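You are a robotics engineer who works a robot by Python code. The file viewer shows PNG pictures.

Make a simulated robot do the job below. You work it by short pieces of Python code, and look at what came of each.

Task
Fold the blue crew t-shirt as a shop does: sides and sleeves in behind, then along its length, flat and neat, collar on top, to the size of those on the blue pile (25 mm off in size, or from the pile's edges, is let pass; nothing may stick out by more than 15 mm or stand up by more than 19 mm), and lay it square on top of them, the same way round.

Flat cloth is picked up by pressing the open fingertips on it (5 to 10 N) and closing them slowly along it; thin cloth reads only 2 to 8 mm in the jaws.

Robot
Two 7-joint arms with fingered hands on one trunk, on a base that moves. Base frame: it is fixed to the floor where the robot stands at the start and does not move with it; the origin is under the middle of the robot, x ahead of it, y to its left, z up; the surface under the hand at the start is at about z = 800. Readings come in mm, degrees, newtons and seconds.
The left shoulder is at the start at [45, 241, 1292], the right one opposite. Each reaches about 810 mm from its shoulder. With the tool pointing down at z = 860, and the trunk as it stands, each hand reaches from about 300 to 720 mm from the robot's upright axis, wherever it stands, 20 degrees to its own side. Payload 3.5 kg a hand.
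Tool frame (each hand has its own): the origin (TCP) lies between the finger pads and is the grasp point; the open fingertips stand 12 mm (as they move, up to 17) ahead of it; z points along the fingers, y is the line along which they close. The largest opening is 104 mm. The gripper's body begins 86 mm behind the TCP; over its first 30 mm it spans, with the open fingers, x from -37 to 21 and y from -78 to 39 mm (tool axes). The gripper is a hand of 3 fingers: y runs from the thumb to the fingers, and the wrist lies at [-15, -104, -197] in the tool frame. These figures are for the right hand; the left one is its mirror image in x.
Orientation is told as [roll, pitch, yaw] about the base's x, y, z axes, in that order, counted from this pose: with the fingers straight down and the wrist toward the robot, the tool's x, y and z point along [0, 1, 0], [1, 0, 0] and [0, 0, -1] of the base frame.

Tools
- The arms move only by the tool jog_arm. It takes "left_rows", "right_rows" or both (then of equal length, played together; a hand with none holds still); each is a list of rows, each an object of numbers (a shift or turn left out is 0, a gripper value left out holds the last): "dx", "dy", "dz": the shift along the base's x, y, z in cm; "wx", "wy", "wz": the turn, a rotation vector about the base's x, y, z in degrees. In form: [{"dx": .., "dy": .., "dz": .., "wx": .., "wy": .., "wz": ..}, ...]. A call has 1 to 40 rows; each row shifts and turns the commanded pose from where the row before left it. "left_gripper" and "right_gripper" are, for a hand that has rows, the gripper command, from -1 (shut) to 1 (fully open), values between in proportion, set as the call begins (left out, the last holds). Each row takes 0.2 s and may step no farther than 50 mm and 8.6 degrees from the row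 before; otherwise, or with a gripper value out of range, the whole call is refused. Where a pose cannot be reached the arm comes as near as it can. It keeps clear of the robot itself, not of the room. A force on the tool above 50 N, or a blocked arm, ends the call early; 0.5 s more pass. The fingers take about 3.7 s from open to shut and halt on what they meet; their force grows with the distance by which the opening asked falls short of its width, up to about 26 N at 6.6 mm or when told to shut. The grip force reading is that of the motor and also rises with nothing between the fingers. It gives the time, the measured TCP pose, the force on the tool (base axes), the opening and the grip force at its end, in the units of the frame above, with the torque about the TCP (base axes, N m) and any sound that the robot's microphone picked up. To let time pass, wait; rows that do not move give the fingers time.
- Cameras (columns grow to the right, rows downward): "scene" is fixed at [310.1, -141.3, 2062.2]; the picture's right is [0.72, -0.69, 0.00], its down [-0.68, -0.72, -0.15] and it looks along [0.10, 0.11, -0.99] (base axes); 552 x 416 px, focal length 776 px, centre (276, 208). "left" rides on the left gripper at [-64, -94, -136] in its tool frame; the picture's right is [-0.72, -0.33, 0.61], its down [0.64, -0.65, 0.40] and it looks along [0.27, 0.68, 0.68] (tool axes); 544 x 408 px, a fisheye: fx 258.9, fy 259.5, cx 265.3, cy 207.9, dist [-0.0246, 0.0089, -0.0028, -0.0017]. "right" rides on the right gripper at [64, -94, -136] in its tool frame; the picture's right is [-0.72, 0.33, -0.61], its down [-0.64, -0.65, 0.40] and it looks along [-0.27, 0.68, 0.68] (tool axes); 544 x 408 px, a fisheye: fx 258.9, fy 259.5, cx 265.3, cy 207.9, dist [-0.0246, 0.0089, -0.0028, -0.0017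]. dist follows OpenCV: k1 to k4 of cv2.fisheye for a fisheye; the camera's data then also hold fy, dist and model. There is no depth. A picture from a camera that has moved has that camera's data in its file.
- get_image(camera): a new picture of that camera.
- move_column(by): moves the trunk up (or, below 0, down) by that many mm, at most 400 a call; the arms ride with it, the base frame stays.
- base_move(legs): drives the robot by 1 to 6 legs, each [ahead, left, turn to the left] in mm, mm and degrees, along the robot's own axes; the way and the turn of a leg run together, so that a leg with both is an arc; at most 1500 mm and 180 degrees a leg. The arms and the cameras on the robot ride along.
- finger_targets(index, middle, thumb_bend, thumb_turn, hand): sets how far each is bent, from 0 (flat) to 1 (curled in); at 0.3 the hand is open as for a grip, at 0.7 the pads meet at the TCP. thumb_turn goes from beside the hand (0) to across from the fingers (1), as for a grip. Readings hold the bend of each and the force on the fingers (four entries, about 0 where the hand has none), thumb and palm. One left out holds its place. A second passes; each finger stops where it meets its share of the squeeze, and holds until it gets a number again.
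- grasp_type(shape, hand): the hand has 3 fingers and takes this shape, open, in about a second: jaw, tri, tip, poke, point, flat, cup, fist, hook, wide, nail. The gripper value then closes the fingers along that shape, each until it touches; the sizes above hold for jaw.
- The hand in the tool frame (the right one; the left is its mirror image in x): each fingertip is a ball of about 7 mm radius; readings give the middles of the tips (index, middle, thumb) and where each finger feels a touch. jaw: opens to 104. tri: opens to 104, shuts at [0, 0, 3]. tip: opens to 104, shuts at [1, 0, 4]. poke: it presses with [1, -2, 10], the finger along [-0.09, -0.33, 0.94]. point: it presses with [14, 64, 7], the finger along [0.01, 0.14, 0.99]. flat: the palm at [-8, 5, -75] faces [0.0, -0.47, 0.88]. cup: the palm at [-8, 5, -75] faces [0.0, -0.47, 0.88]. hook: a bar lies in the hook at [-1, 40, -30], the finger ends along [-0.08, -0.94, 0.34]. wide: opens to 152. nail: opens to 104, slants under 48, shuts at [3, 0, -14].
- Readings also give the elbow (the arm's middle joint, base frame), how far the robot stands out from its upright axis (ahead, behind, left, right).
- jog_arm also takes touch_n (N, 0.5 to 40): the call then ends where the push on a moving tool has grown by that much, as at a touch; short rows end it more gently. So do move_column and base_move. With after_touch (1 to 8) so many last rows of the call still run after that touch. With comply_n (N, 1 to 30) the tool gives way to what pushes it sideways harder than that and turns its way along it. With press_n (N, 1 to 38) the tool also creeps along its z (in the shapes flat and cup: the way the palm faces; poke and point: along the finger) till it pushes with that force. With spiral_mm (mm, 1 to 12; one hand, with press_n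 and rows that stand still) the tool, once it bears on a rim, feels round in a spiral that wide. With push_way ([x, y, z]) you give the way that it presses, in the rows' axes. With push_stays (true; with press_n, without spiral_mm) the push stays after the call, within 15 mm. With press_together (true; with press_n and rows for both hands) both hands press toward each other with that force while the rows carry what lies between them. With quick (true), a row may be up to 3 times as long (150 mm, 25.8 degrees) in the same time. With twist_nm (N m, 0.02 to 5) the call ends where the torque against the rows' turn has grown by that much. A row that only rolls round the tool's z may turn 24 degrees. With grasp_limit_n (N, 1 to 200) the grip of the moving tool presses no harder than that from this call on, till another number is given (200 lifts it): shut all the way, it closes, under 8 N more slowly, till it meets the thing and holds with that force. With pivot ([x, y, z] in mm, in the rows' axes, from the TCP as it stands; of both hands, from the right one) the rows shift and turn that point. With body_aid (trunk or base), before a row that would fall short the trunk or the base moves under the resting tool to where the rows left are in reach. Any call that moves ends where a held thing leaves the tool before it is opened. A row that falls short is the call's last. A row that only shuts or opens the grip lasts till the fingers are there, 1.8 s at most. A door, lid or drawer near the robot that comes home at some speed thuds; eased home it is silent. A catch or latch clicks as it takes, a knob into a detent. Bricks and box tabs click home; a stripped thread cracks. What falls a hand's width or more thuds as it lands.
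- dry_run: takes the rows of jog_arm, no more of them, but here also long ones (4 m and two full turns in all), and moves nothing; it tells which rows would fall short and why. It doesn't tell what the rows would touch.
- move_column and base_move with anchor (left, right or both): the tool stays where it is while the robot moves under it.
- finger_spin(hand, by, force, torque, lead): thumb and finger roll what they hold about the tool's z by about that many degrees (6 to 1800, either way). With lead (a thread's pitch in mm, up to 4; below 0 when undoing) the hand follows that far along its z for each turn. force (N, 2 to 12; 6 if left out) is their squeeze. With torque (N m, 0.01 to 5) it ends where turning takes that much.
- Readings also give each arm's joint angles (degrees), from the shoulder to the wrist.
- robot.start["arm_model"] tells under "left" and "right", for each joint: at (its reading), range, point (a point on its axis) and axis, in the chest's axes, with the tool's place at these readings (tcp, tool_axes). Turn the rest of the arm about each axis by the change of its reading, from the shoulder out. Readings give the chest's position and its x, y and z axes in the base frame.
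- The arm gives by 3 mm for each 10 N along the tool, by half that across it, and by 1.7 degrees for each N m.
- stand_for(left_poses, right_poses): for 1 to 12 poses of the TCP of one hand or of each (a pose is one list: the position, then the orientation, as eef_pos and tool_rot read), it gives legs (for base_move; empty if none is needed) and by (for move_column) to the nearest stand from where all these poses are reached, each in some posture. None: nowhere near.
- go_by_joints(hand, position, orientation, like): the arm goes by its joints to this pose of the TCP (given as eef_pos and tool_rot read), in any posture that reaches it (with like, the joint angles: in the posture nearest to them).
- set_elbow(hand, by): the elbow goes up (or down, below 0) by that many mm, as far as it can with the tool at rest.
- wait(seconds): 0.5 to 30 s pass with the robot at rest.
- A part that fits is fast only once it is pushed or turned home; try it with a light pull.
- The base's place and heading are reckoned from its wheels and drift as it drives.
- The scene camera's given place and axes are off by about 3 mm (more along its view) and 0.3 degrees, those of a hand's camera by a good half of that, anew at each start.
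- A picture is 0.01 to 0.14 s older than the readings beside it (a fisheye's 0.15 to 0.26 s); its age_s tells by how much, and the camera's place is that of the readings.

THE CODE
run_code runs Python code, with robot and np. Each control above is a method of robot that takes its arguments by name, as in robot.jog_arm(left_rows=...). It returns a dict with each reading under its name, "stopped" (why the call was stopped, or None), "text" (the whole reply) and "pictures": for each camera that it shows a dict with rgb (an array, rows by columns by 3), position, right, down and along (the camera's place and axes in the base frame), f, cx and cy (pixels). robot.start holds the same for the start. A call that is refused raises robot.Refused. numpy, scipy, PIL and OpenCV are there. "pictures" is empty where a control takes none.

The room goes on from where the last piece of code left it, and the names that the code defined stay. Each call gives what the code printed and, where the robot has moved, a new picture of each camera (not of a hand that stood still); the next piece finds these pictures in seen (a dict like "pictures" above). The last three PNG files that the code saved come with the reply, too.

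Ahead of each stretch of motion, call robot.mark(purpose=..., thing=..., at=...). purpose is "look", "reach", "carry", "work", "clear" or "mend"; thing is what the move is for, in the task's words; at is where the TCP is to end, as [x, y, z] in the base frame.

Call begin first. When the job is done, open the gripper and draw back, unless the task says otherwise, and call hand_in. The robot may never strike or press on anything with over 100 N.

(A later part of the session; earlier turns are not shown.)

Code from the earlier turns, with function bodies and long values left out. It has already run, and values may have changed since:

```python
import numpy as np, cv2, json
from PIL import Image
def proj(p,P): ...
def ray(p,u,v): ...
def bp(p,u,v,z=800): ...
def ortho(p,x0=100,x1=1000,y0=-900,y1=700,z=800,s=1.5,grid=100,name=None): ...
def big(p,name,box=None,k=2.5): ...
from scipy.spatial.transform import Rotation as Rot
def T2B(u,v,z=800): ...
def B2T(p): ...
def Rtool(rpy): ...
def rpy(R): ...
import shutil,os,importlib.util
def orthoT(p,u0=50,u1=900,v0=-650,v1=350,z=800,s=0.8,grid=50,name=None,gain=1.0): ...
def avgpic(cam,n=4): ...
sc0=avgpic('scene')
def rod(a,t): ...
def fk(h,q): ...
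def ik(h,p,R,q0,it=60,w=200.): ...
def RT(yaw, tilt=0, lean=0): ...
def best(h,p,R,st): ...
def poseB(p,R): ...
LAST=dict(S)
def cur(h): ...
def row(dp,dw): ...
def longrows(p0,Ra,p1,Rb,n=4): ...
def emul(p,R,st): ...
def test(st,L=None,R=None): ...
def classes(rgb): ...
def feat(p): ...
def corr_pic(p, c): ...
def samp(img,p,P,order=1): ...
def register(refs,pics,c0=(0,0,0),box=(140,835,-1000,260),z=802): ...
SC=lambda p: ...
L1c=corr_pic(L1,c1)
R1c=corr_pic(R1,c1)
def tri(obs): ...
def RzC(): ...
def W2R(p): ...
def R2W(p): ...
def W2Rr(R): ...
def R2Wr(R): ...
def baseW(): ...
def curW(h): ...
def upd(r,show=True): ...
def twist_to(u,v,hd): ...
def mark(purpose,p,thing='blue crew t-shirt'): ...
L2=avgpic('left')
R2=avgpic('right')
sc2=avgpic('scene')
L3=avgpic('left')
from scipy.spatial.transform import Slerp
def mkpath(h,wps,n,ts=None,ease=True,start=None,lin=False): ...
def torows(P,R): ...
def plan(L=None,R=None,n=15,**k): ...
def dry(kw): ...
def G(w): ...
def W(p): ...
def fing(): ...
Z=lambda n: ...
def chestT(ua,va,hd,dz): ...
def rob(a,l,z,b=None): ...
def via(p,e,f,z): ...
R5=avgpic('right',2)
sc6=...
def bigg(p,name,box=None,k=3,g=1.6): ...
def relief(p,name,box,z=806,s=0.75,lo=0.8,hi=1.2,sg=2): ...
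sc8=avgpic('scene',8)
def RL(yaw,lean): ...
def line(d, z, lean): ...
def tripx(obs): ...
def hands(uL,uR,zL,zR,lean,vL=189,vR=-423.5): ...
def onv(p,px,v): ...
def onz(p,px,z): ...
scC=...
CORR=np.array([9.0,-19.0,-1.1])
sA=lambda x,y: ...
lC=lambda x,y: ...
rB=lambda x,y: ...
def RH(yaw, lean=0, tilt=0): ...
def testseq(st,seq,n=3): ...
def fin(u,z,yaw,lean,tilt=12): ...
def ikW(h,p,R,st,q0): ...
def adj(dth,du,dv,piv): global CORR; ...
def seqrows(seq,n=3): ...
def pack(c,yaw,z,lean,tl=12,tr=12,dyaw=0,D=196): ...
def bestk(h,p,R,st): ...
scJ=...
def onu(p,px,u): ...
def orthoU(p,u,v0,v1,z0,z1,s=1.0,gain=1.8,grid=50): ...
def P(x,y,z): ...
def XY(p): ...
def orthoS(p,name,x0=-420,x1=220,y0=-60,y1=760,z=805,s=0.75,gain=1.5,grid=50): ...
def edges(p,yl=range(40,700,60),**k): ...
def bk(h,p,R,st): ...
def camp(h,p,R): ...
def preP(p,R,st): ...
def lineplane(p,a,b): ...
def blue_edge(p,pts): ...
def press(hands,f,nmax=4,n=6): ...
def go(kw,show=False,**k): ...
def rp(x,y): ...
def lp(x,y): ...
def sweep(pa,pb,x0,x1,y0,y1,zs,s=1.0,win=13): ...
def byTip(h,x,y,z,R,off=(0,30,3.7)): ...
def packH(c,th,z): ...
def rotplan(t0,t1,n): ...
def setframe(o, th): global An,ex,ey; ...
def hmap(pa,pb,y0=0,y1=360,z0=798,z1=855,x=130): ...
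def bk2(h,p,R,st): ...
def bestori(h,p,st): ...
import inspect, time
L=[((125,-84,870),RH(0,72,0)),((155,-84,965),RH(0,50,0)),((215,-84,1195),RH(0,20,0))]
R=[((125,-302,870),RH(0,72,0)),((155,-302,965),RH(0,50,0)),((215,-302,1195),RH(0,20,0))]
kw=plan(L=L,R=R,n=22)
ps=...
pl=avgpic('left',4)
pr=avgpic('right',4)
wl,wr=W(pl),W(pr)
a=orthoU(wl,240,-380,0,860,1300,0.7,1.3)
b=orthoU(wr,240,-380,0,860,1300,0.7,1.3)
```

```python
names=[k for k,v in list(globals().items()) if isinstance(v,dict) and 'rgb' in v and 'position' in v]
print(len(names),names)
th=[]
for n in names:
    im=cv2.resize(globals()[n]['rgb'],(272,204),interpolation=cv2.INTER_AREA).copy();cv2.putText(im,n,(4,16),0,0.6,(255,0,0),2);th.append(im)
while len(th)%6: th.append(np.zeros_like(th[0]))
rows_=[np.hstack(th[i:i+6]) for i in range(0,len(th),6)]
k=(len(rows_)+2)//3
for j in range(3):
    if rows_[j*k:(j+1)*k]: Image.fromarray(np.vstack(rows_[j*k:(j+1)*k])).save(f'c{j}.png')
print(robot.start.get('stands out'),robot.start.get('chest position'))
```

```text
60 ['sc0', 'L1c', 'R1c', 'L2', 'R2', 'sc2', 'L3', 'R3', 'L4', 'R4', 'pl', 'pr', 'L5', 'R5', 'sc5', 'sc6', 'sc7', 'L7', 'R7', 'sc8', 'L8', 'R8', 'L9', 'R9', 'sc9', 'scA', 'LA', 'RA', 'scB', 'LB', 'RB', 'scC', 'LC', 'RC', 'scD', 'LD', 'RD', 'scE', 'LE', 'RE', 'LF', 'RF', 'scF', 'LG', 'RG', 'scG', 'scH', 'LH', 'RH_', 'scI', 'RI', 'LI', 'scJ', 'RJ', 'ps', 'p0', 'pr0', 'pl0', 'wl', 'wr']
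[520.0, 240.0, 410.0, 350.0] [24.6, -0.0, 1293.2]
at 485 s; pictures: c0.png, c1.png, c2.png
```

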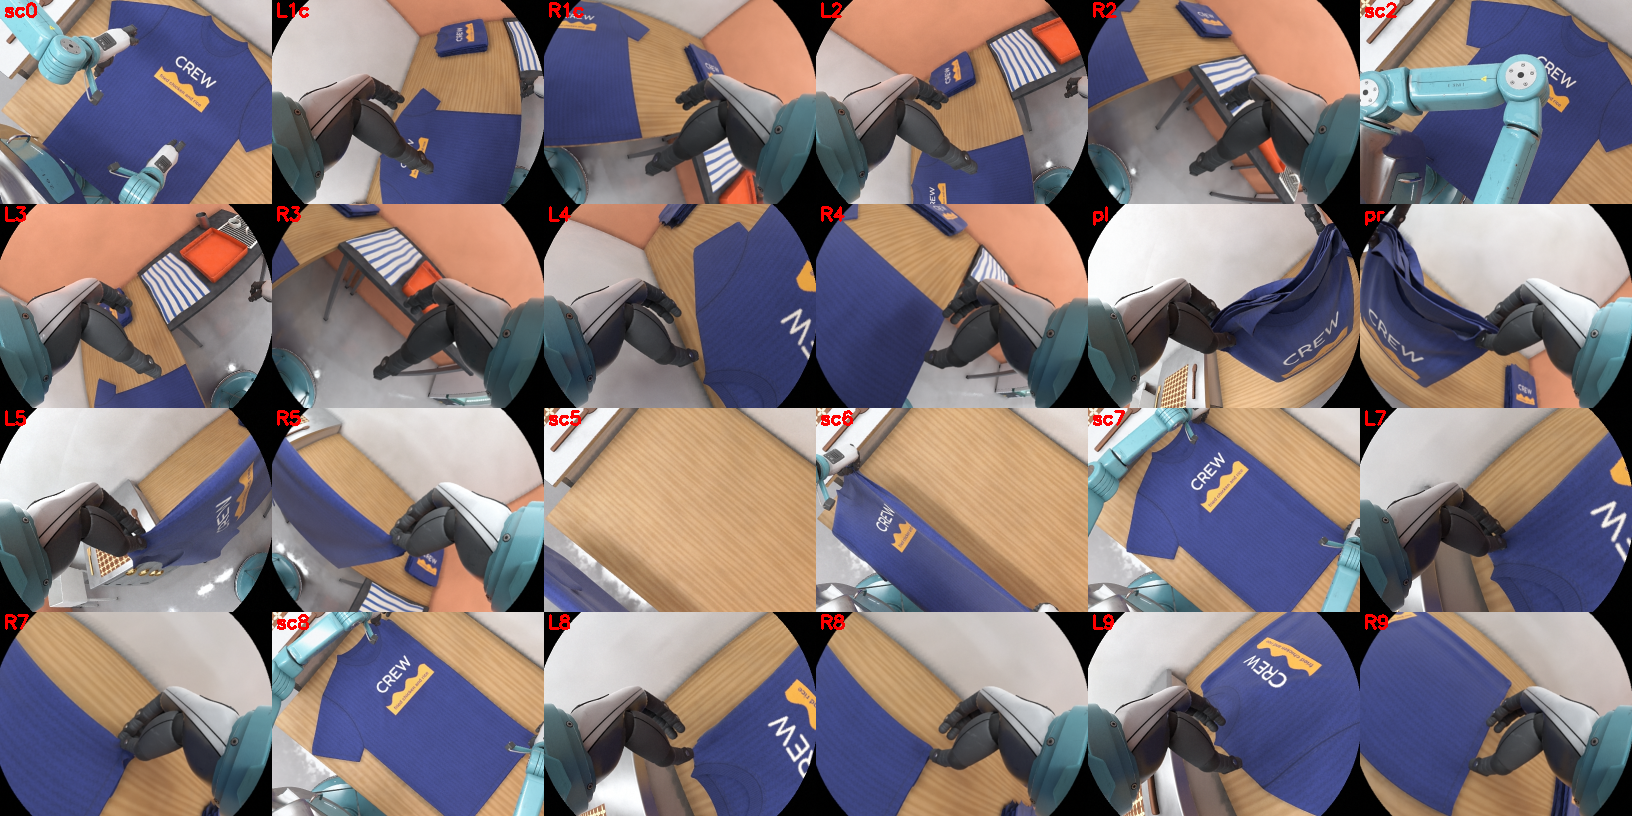

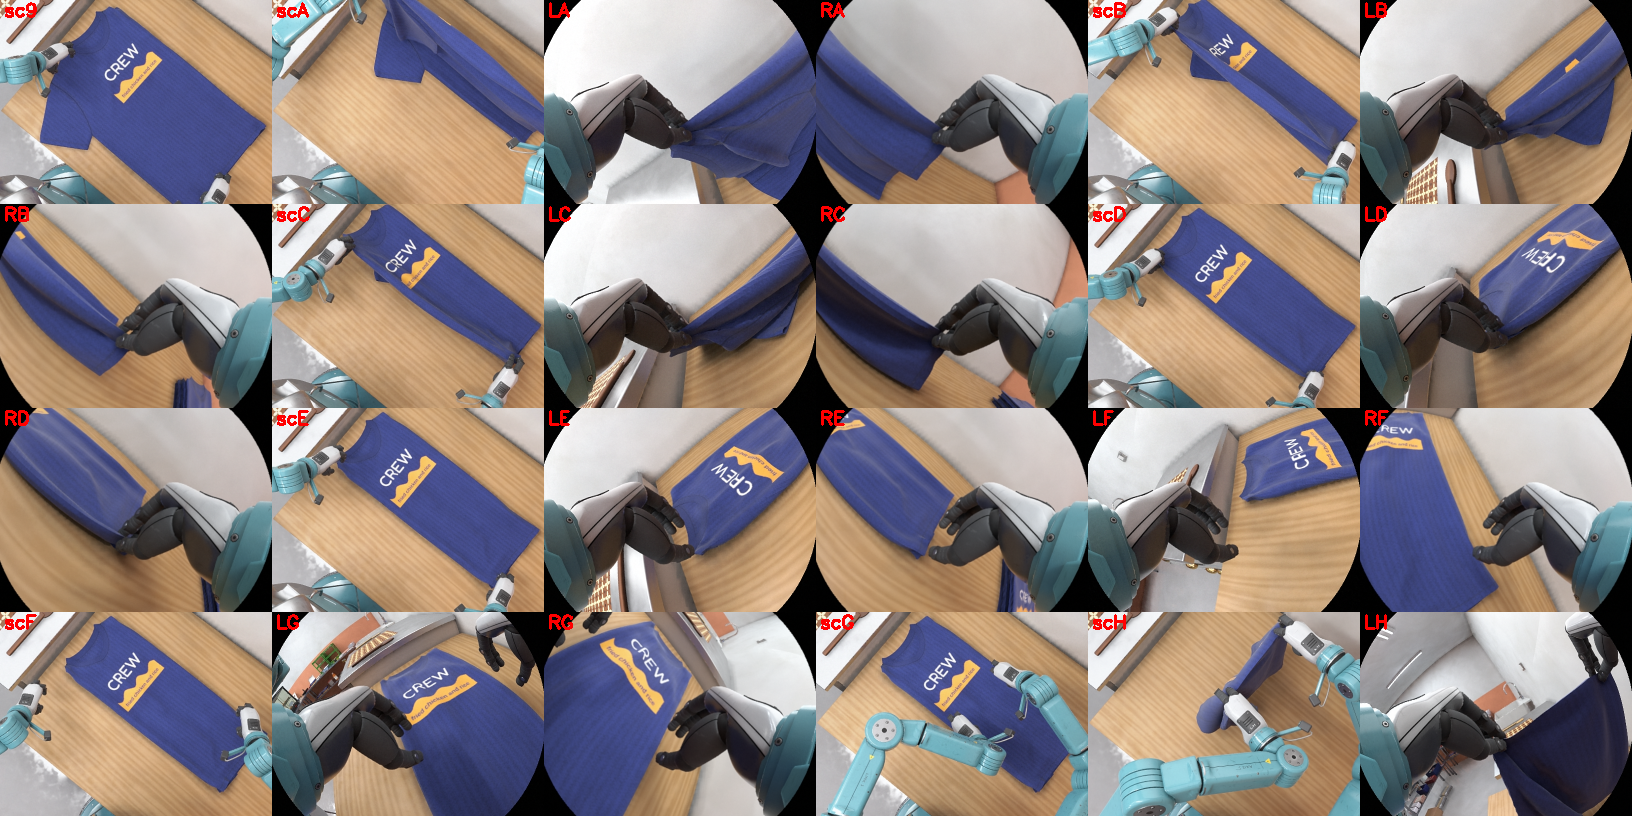

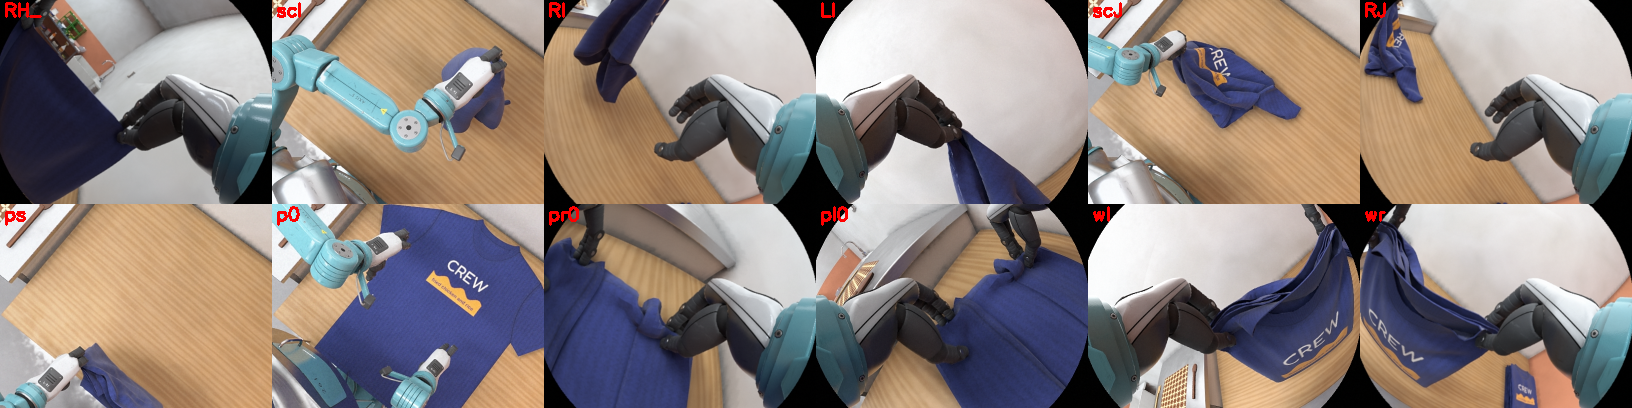

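```python
def crop(p,box,k=3,g=1.5):
    rgb=np.clip(255*(p['rgb']/255.*g)**0.9,0,255).astype(np.uint8)
    x0,y0,x1,y1=box;return cv2.resize(rgb[y0:y1,x0:x1],None,fx=k,fy=k,interpolation=cv2.INTER_CUBIC)
A=[crop(L1c,(384,208,544,408)),crop(L2,(384,208,544,408)),crop(L3,(384,208,544,408))]
B=[crop(R1c,(0,208,160,408)),crop(R2,(0,208,160,408)),crop(R5,(0,208,160,408))]
Image.fromarray(np.vstack([np.hstack(A),np.hstack(B)])).save('a.png')
A=[crop(p,(0,216,260,416),2,1.0) for p in (sc0,sc2,sc6)];B=[crop(p,(0,216,260,416),2,1.0) for p in (sc8,scC,scJ)]
Image.fromarray(np.vstack([np.hstack(A),np.hstack(B)])).save('b.png')
print(os.listdir('.'))
```

```text
['now.json', '.link', 's0.png', 'r.png', 'o_scene.png', '.new', 'a.png', 'c0.png', '.mark', 'o_left.png', 'c2.png', 'rl.png', 'c.png', 's.png', 'h.png', '.shown', 's2.png', 'l0.png', 'l.png', 'printed.txt', 'c1.png', 'pics', 'r0.png', 'o.png', 'o_right.png', 'b.png']
at 485 s; pictures: a.png, b.png
```

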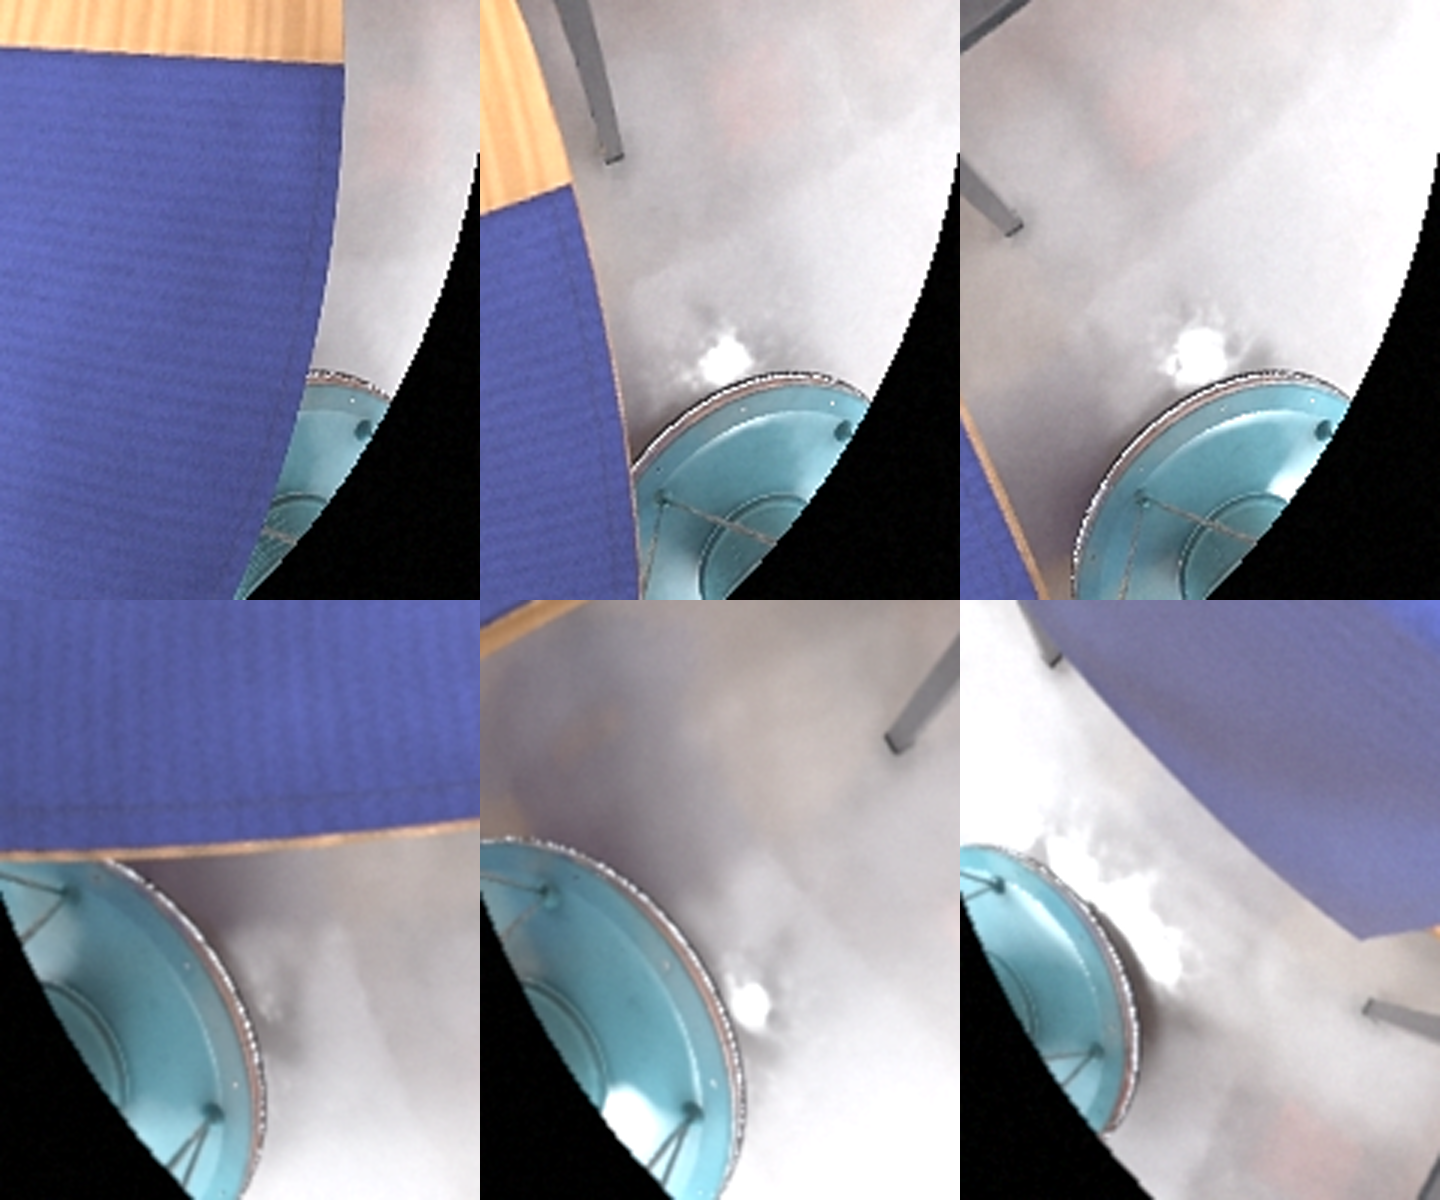

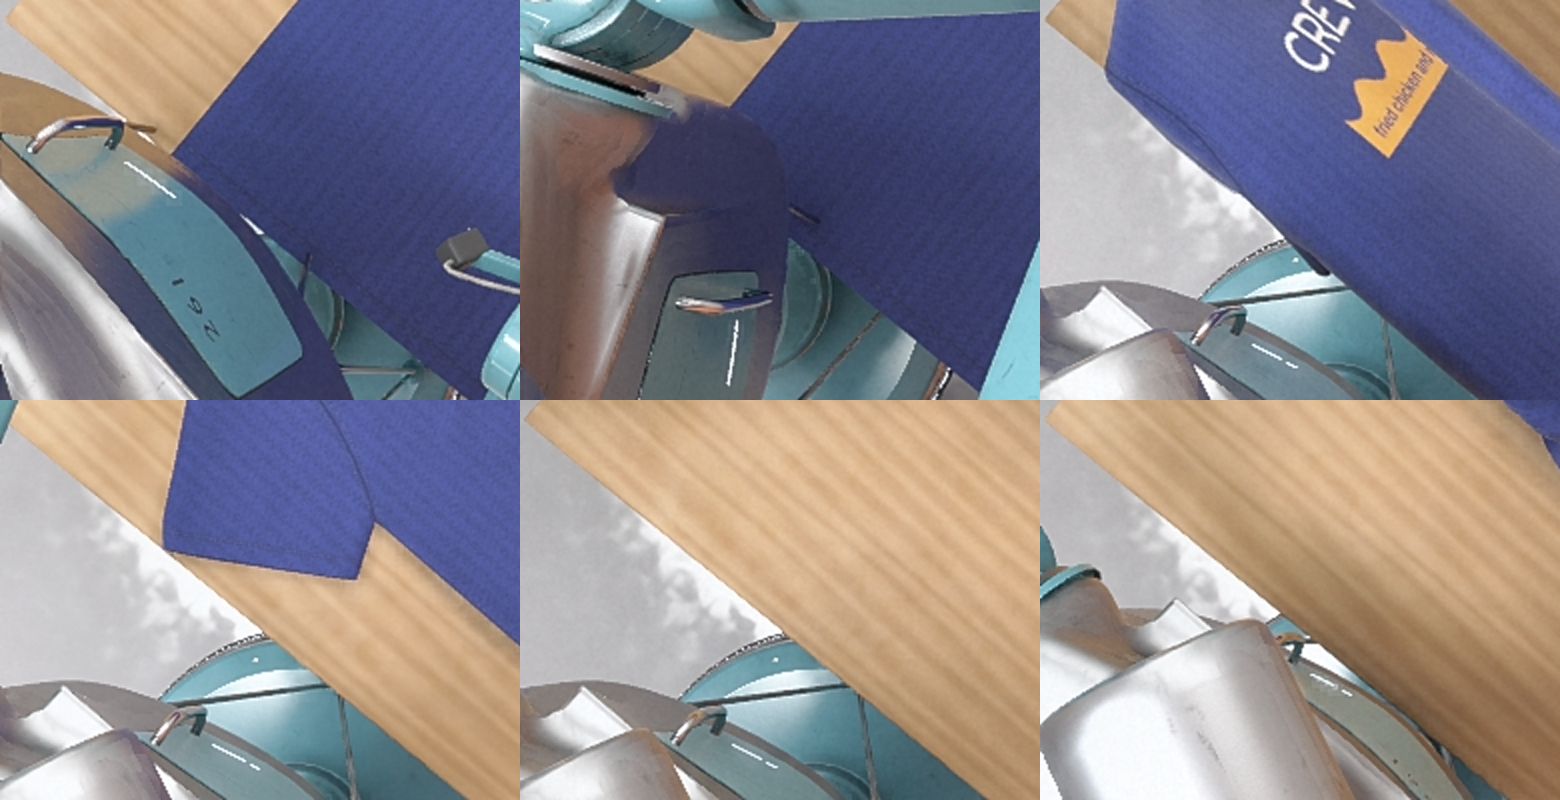

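```python
fs=sorted(os.listdir('pics'));print(len(fs),fs[:12],fs[-12:])
```

```text
2218 ['000_left.json', '000_left.png', '000_right.json', '000_right.png', '000_scene.json', '000_scene.png', '001_left.json', '001_left.png', '001_right.json', '001_right.png', '001_scene.json', '001_scene.png'] ['993_scene.json', '993_scene.png', '995_scene.json', '995_scene.png', '996_scene.json', '996_scene.png', '997_scene.json', '997_scene.png', '998_scene.json', '998_scene.png', '999_scene.json', '999_scene.png']
at 485 s; pictures: none, as the robot has not moved
```

```python
import re
items=[]
for f in fs:
    m=re.match(r'(\d+)_(left|right|scene)\.json',f)
    if m: items.append((int(m.group(1)),m.group(2)))
items.sort()
j0=json.load(open('pics/%03d_%s.json'%items[5]));print(j0)
last={};sel=[]
for n,c in items:
    if c=='scene':continue
    j=json.load(open('pics/%03d_%s.json'%(n,c)))
    key=np.r_[np.array(j['position']),300*np.array(j['along'])]
    if c not in last or np.linalg.norm(key-last[c])>60:
        last[c]=key;sel.append((n,c))
print(len(sel))
th=[]
for n,c in sel:
    im=cv2.resize(np.array(Image.open('pics/%03d_%s.png'%(n,c)).convert('RGB')),(204,153),interpolation=cv2.INTER_AREA).copy();cv2.putText(im,f'{n}{c[0]}',(4,16),0,0.55,(255,0,0),2);th.append(im)
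while len(th)%8: th.append(np.zeros_like(th[0]))
rows_=[np.hstack(th[i:i+8]) for i in range(0,len(th),8)]
k=(len(rows_)+2)//3
for j in range(3):
    if rows_[j*k:(j+1)*k]: Image.fromarray(np.vstack(rows_[j*k:(j+1)*k])).save(f'c{j}.png')
```

```text
{'position': [310.1, -141.3, 2062.2], 'right': [0.7236, -0.6902, 0.0], 'down': [-0.6825, -0.7155, -0.1491], 'along': [0.1029, 0.1079, -0.9888], 'f': 776.3, 'cx': 276.0, 'cy': 208.0, 'age_s': 0.072}
128
at 485 s; pictures: c0.png, c1.png, c2.png
```

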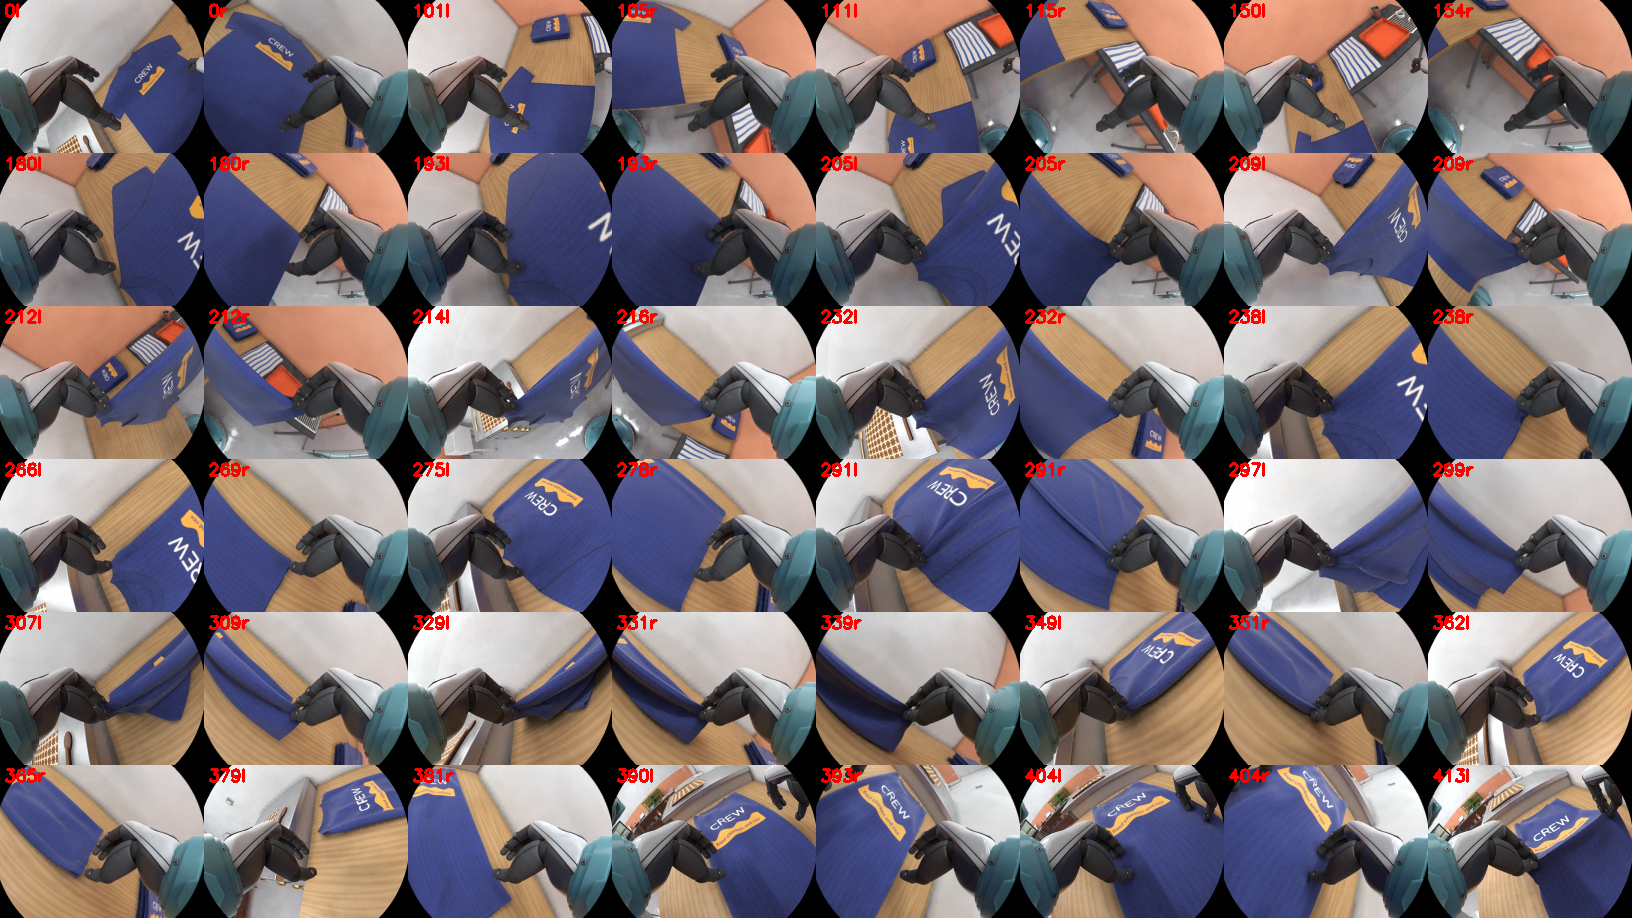

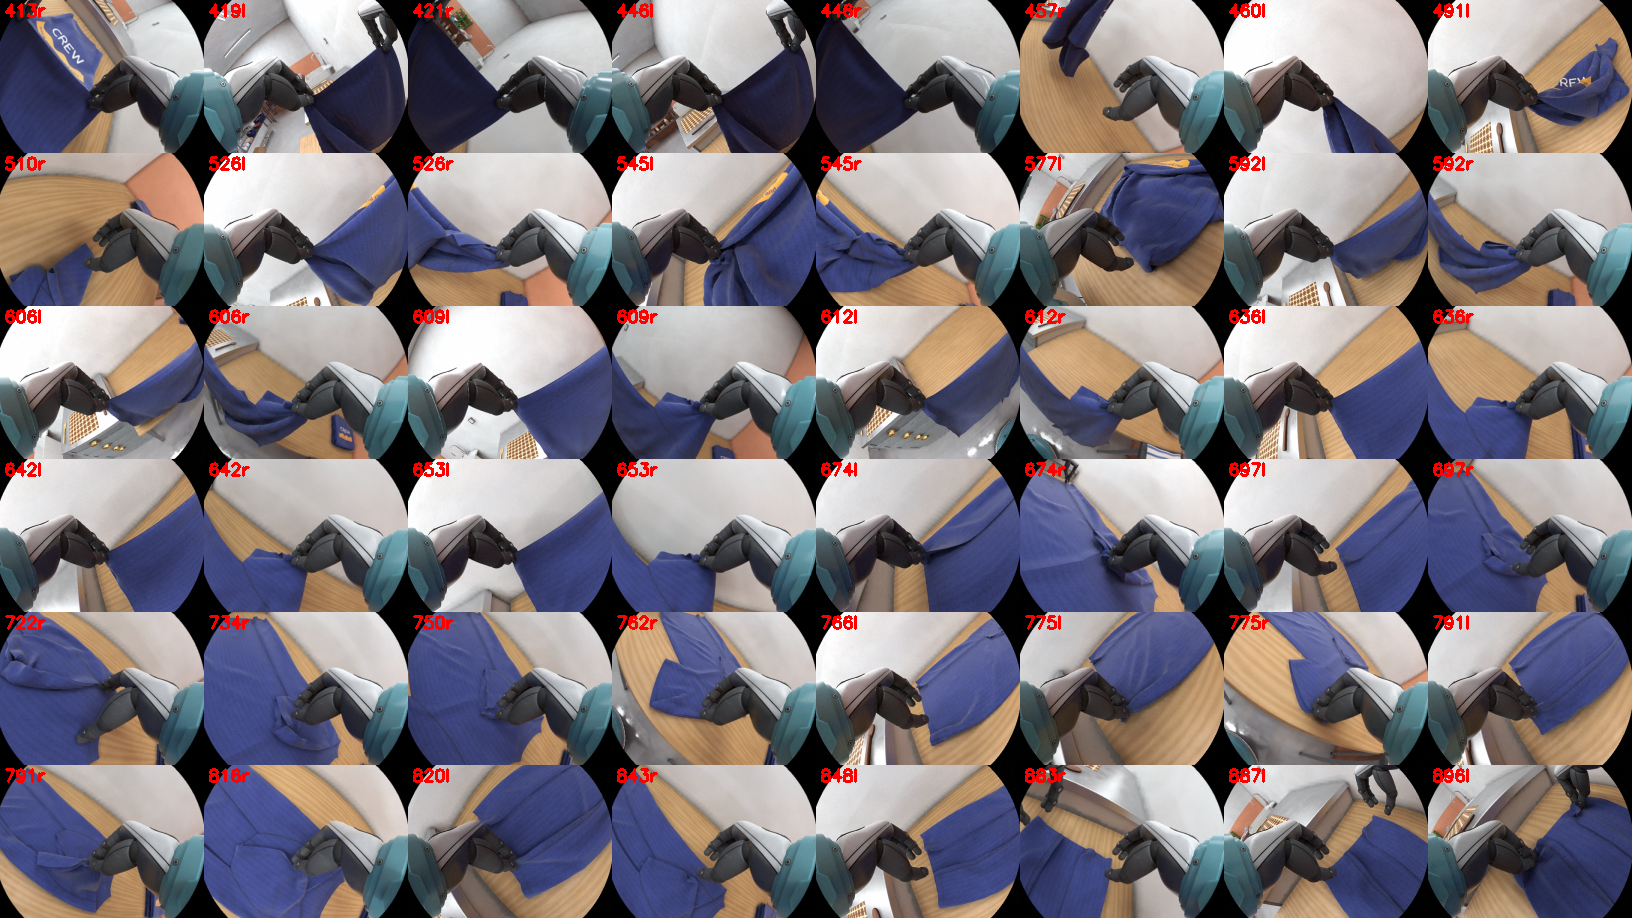

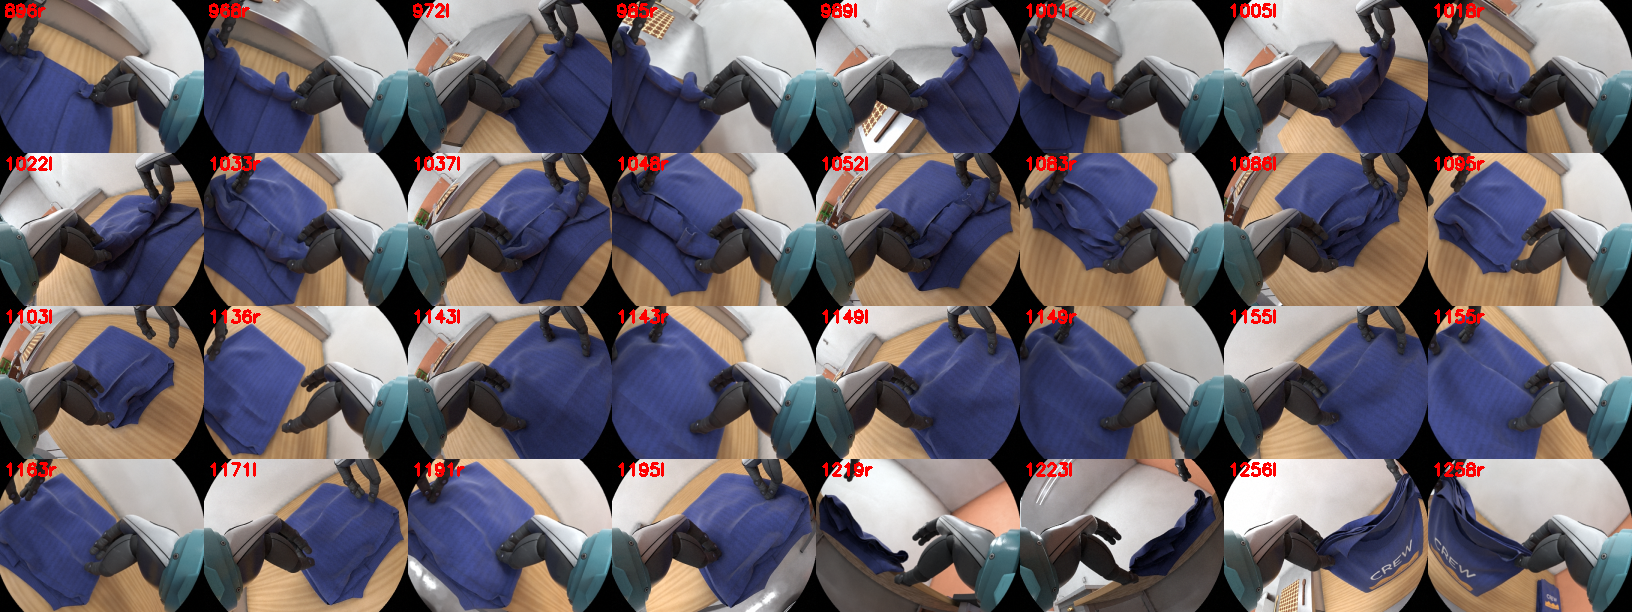

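```python
def wristp(h,p,R): return np.array(p)+R@np.array([15 if h=='left' else -15,-104,-197])
def sho(h,st):
    c,Rc=chestT(*st);return c+Rc@np.array([20,240.5 if h=='left' else -240.5,0])
def minlean(h,p,yaw,tilt,st,leans=range(-20,61,5)):
    q0=np.array([100,0,-100,60,60,-60,70.])
    for ln in leans:
        R=RH(yaw,ln,tilt)
        if np.linalg.norm(wristp(h,p,R)-sho(h,st))>650: continue
        q,e=bk2(h,p,R,st)
        if e<0.5 and q[3]>12: return ln
    return None
t0=time.time()
for ua,va in ((35,-340),(15,-346),(0,-352)):
  for hd in (-25,-35,-45):
    for dz in (-100,-150,-220):
        st=(ua,va,hd,dz)
        print(st,'end L',minlean('left',(556,-790,887),-10,15,st),'R',minlean('right',(556,-1008,887),-10,12,st),'touch L',minlean('left',(292,-790,1140),-10,15,st),'R',minlean('right',(292,-1008,1140),-10,12,st))
print(time.time()-t0)
```

```text
(35, -340, -25, -100) end L None R 10 touch L None R -20
(35, -340, -25, -150) end L None R 0 touch L None R -20
(35, -340, -25, -220) end L None R -5 touch L None R -20
(35, -340, -35, -100) end L 5 R None touch L None R -20
(35, -340, -35, -150) end L -10 R 20 touch L None R -20
(35, -340, -35, -220) end L -20 R 5 touch L None R -20
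(35, -340, -45, -100) end L -20 R None touch L -20 R -20
(35, -340, -45, -150) end L -20 R None touch L -20 R -20
(35, -340, -45, -220) end L -20 R 25 touch L -20 R -15
(15, -346, -25, -100) end L None R 15 touch L None R -20
(15, -346, -25, -150) end L None R 5 touch L None R -20
(15, -346, -25, -220) end L None R 0 touch L None R -20
(15, -346, -35, -100) end L 5 R None touch L None R -20
(15, -346, -35, -150) end L -5 R 25 touch L None R -20
(15, -346, -35, -220) end L -15 R 10 touch L None R -20
(15, -346, -45, -100) end L -15 R None touch L -20 R -20
(15, -346, -45, -150) end L -20 R None touch L -20 R -20
(15, -346, -45, -220) end L -20 R 30 touch L -20 R -15
(0, -352, -25, -100) end L None R 20 touch L None R -20
(0, -352, -25, -150) end L None R 10 touch L None R -20
(0, -352, -25, -220) end L 25 R 0 touch L None R -20
(0, -352, -35, -100) end L 5 R None touch L None R -20
(0, -352, -35, -150) end L -5 R 30 touch L None R -20
(0, -352, -35, -220) end L -15 R 15 touch L None R -20
(0, -352, -45, -100) end L -15 R None touch L -20 R -15
(0, -352, -45, -150) end L -20 R None touch L -20 R -15
(0, -352, -45, -220) end L -20 R 35 touch L -20 R -15
20.32836890220642
at 485 s; pictures: none, as the robot has not moved
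```

```python
t0=time.time()
for hd in (-36,-39,-42):
    for dz in (-190,-230):
        st=(20,-336,hd,dz)
        print(st)
        print('  touchL',{(y,t):minlean('left',(292,-790,1140),y,t,st,(-10,0,10,20)) for y in (-10,-20) for t in (15,22)})
        print('  endL',{(y,t):minlean('left',(556,-790,887),y,t,st,(-20,-10,0,10)) for y in (0,-10) for t in (5,15)})
        print('  endR',{(y,t):minlean('right',(556,-1008,887),y,t,st,range(-10,41,5)) for y in (-10,-20) for t in (10,15,20)})
print(time.time()-t0)
```

```text
(20, -336, -36, -190)
  touchL {(-10, 15): None, (-10, 22): None, (-20, 15): None, (-20, 22): -10}
  endL {(0, 5): None, (0, 15): -10, (-10, 5): 10, (-10, 15): -10}
  endR {(-10, 10): 20, (-10, 15): 15, (-10, 20): 15, (-20, 10): 15, (-20, 15): 15, (-20, 20): 15}
(20, -336, -36, -230)
  touchL {(-10, 15): None, (-10, 22): None, (-20, 15): None, (-20, 22): -10}
  endL {(0, 5): None, (0, 15): -10, (-10, 5): 0, (-10, 15): -10}
  endR {(-10, 10): 15, (-10, 15): 10, (-10, 20): 10, (-20, 10): 10, (-20, 15): 10, (-20, 20): 10}
(20, -336, -39, -190)
  touchL {(-10, 15): None, (-10, 22): -10, (-20, 15): -10, (-20, 22): -10}
  endL {(0, 5): 10, (0, 15): -20, (-10, 5): 0, (-10, 15): -20}
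  endR {(-10, 10): 25, (-10, 15): 20, (-10, 20): 20, (-20, 10): 20, (-20, 15): 20, (-20, 20): 20}
(20, -336, -39, -230)
  touchL {(-10, 15): None, (-10, 22): -10, (-20, 15): 0, (-20, 22): -10}
  endL {(0, 5): 0, (0, 15): -20, (-10, 5): -10, (-10, 15): -20}
  endR {(-10, 10): 20, (-10, 15): 15, (-10, 20): 15, (-20, 10): 15, (-20, 15): 15, (-20, 20): 15}
(20, -336, -42, -190)
  touchL {(-10, 15): -10, (-10, 22): -10, (-20, 15): -10, (-20, 22): -10}
  endL {(0, 5): -10, (0, 15): -20, (-10, 5): -10, (-10, 15): -20}
  endR {(-10, 10): 35, (-10, 15): 35, (-10, 20): 25, (-20, 10): 30, (-20, 15): 25, (-20, 20): 25}
(20, -336, -42, -230)
  touchL {(-10, 15): None, (-10, 22): -10, (-20, 15): -10, (-20, 22): -10}
  endL {(0, 5): -10, (0, 15): -20, (-10, 5): -10, (-10, 15): -20}
  endR {(-10, 10): 25, (-10, 15): 20, (-10, 20): 20, (-20, 10): 20, (-20, 15): 20, (-20, 20): 20}
7.128676176071167
at 485 s; pictures: none, as the robot has not moved
```

```python
st=(20,-336,-38,-220)
seq=[(((300,-765,1175),RH(-18,5,20)),((300,-983,1175),RH(-12,5,12))),
     (((292,-790,1140),RH(-18,0,20)),((292,-1008,1140),RH(-12,0,12))),
     (((424,-790,1010),RH(-12,-5,16)),((424,-1008,1010),RH(-12,0,12))),
     (((556,-790,887),RH(-8,-10,12)),((556,-1008,887),RH(-12,15,14))),
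     (((640,-800,892),RH(-8,10,12)),((640,-998,900),RH(-12,40,14)))]
print(testseq(st,seq))
print(testseq((20,-336,-38,-150),seq[:1],n=6))
for s in seq:
    print('cam sep',np.linalg.norm(camp('left',*s[0])-camp('right',*s[1])).round(),'wristR',wristp('right',*s[1]).round(),[ (lambda z:(z[0].round(),round(z[1],1)))(bk2(h,*s[i],st)) for i,h in enumerate(('left','right'))])
```

```text
right hand would fall short: row 14, 15 (row 14: the arm is stretched; short by 8.0 mm and 2.0 degrees; the last pose is in reach with the trunk moved by -150.0 mm; with 
every row is in reach
cam sep 133.0 wristR [ 187. -932. 1361.] [(array([ 140.,  -16.,  -72.,   66.,   73., -103.,  105.]), np.float64(0.2)), (array([138.,  49., -86.,  72.,  93., -83.,  -4.]), np.float64(0.1))]
cam sep 131.0 wristR [ 196. -961. 1336.] [(array([ 136.,  -20.,  -73.,   60.,   73., -100.,  105.]), np.float64(0.2)), (array([135.,  49., -88.,  68.,  93., -84.,  -9.]), np.float64(0.1))]
cam sep 110.0 wristR [ 328. -961. 1206.] [(array([120.,  -8., -85.,  66.,  69., -91., 104.]), np.float64(0.2)), (array([120.,  33., -93.,  56.,  90., -65.,  -6.]), np.float64(0.2))]
cam sep 108.0 wristR [ 415. -944. 1048.] [(array([107.,  -8., -91.,  39.,  68., -76.,  85.]), np.float64(0.1)), (array([102.,  13., -94.,  28.,  89., -34., -12.]), np.float64(0.2))]
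cam sep 107.0 wristR [ 446. -923.  982.] [(array([105., -10., -97.,  31.,  52., -65.,  86.]), np.float64(0.2)), (array([  98.,    0., -123.,   11.,   37.,    5.,   72.]), np.float64(12.3))]
at 485 s; pictures: scene
```

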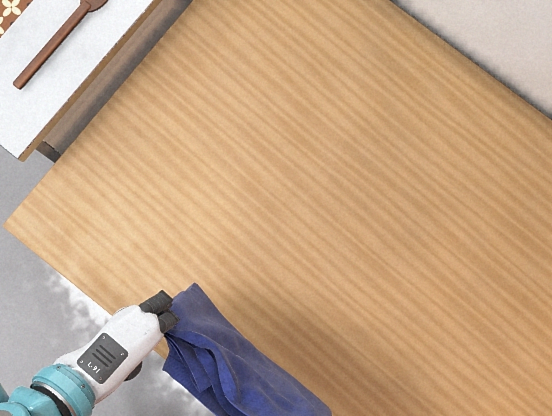

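```python
pL,RL_=preP((305,-765,1178),RH(-18,5,20),st);pR,RR_=preP((305,-983,1178),RH(-12,5,12),st)
print(pL.round(),pR.round())
# keep the span between the hands while the pair turns
l0,Rl0=curW('left');r0,Rr0=curW('right')
c0=(l0+r0)/2;c1=(pL+pR)/2;a0=np.arctan2(*(l0-r0)[[1,0]]);a1=np.arctan2(*(pL-pR)[[1,0]])
Lw=[];Rw=[]
for t in (0.25,0.5,0.75,1.0):
    c=c0+(c1-c0)*t;a=a0+(a1-a0)*t;d=109*np.array([np.cos(a),np.sin(a),0])
    Lw.append((c+d,Slerp([0,1],Rot.from_matrix([Rl0,RL_]))(t).as_matrix()));Rw.append((c-d,Slerp([0,1],Rot.from_matrix([Rr0,RR_]))(t).as_matrix()))
    print(np.linalg.norm(camp('left',*Lw[-1])-camp('right',*Rw[-1])).round())
kw=plan(L=Lw,R=Rw,n=18,ts=[0,.25,.5,.75,1])
if dry(kw):
    mark('carry',(305,-874,1178))
    r=go(kw,True)
    if not r.get('stopped'):
        r=robot.move_column(by=-70,anchor='both');upd(r,True);print(LAST['stands out'])
```

```text
[ 107. -345. 1178.] [ 240. -518. 1178.]
101.0
111.0
122.0
133.0
left_rows max step 18.2 1.8
right_rows max step 14.6 1.8
every row is in reach
t 489.3 stopped None baseW [-379.2 -176.    -0.7] chest [-311. -175. 1143.] pitch 10.6
  left [ 107.1 -344.8 1178.2] rot [-19.9  -4.8  19.3] F [ 1.3  1.5 -1.3] w 0.0 gf 25.6 elb [ -55.  -32. 1307.] q [136 -13 -86  74  78 -92 112]
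  right [ 239.7 -517.4 1178.4] rot [-11.9  -4.8  25. ] F [-0.5  0.6 -0.3] w 0.0 gf 25.6 elb [ -54. -601. 1153.] q [ 98  40 -34  78  60 -99  -8]
t 491.6 stopped None baseW [-379.2 -176.    -0.7] chest [-284. -176. 1075.] pitch 14.8
  left [ 107.4 -344.8 1178.3] rot [-19.9  -4.8  19.2] F [ 1.3  0.9 -1.6] w 0.0 gf 26.1 elb [ -57.  -41. 1265.] q [147 -15 -80  66  82 -97 106]
  right [ 239.7 -517.4 1178.4] rot [-11.9  -4.8  25. ] F [ 0.2 -0.1 -0.5] w 0.0 gf 26.0 elb [ -27. -590. 1131.] q [ 113   38  -35   72   61 -107   -9]
[660.0, 240.0, 300.0, 480.0]
at 492 s; pictures: scene, right, left
```

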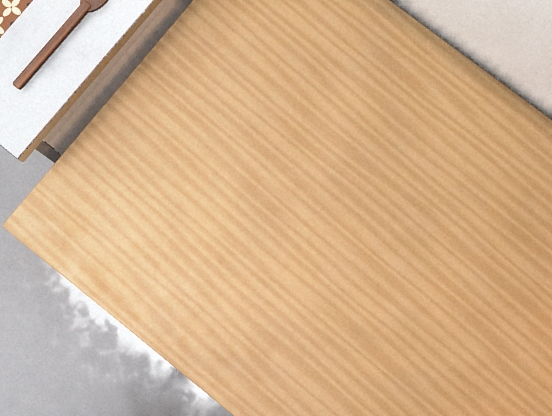

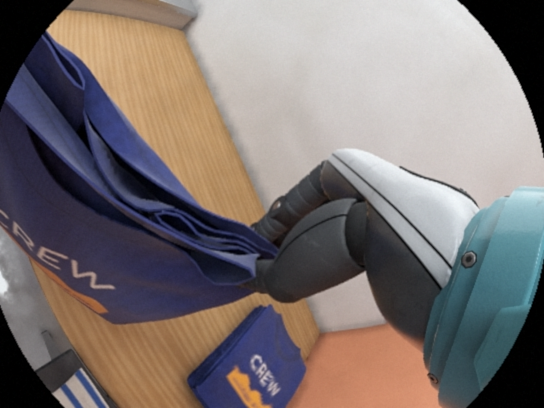

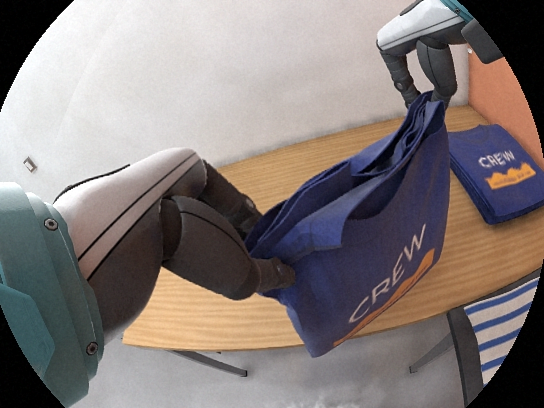

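```python
pl=avgpic('left',4);pr=avgpic('right',4);wl,wr=W(pl),W(pr)
a=orthoT(wl,0,900,-1120,-450,800,1.0,50,None,1.2);b=orthoT(wr,0,900,-1120,-450,800,1.0,50,None,1.2)
Image.fromarray(np.hstack([a,b])).save('a.png')
a=orthoT(wl,220,700,-1100,-680,853,0.6,50,None,1.4);b=orthoT(wr,220,700,-1100,-680,853,0.6,50,None,1.4)
Image.fromarray(np.hstack([a,b])).save('b.png')
bigg(pl,'l.png',(300,200,544,408),4,1.3)
print('leg foot',onz(wl,(412,371),0),'left leg foot',onz(wl,(244,374),0))
```

```text
leg foot [  84. -615.    0.] left leg foot [187. 235.   0.]
at 492 s; pictures: a.png, b.png, l.png
```

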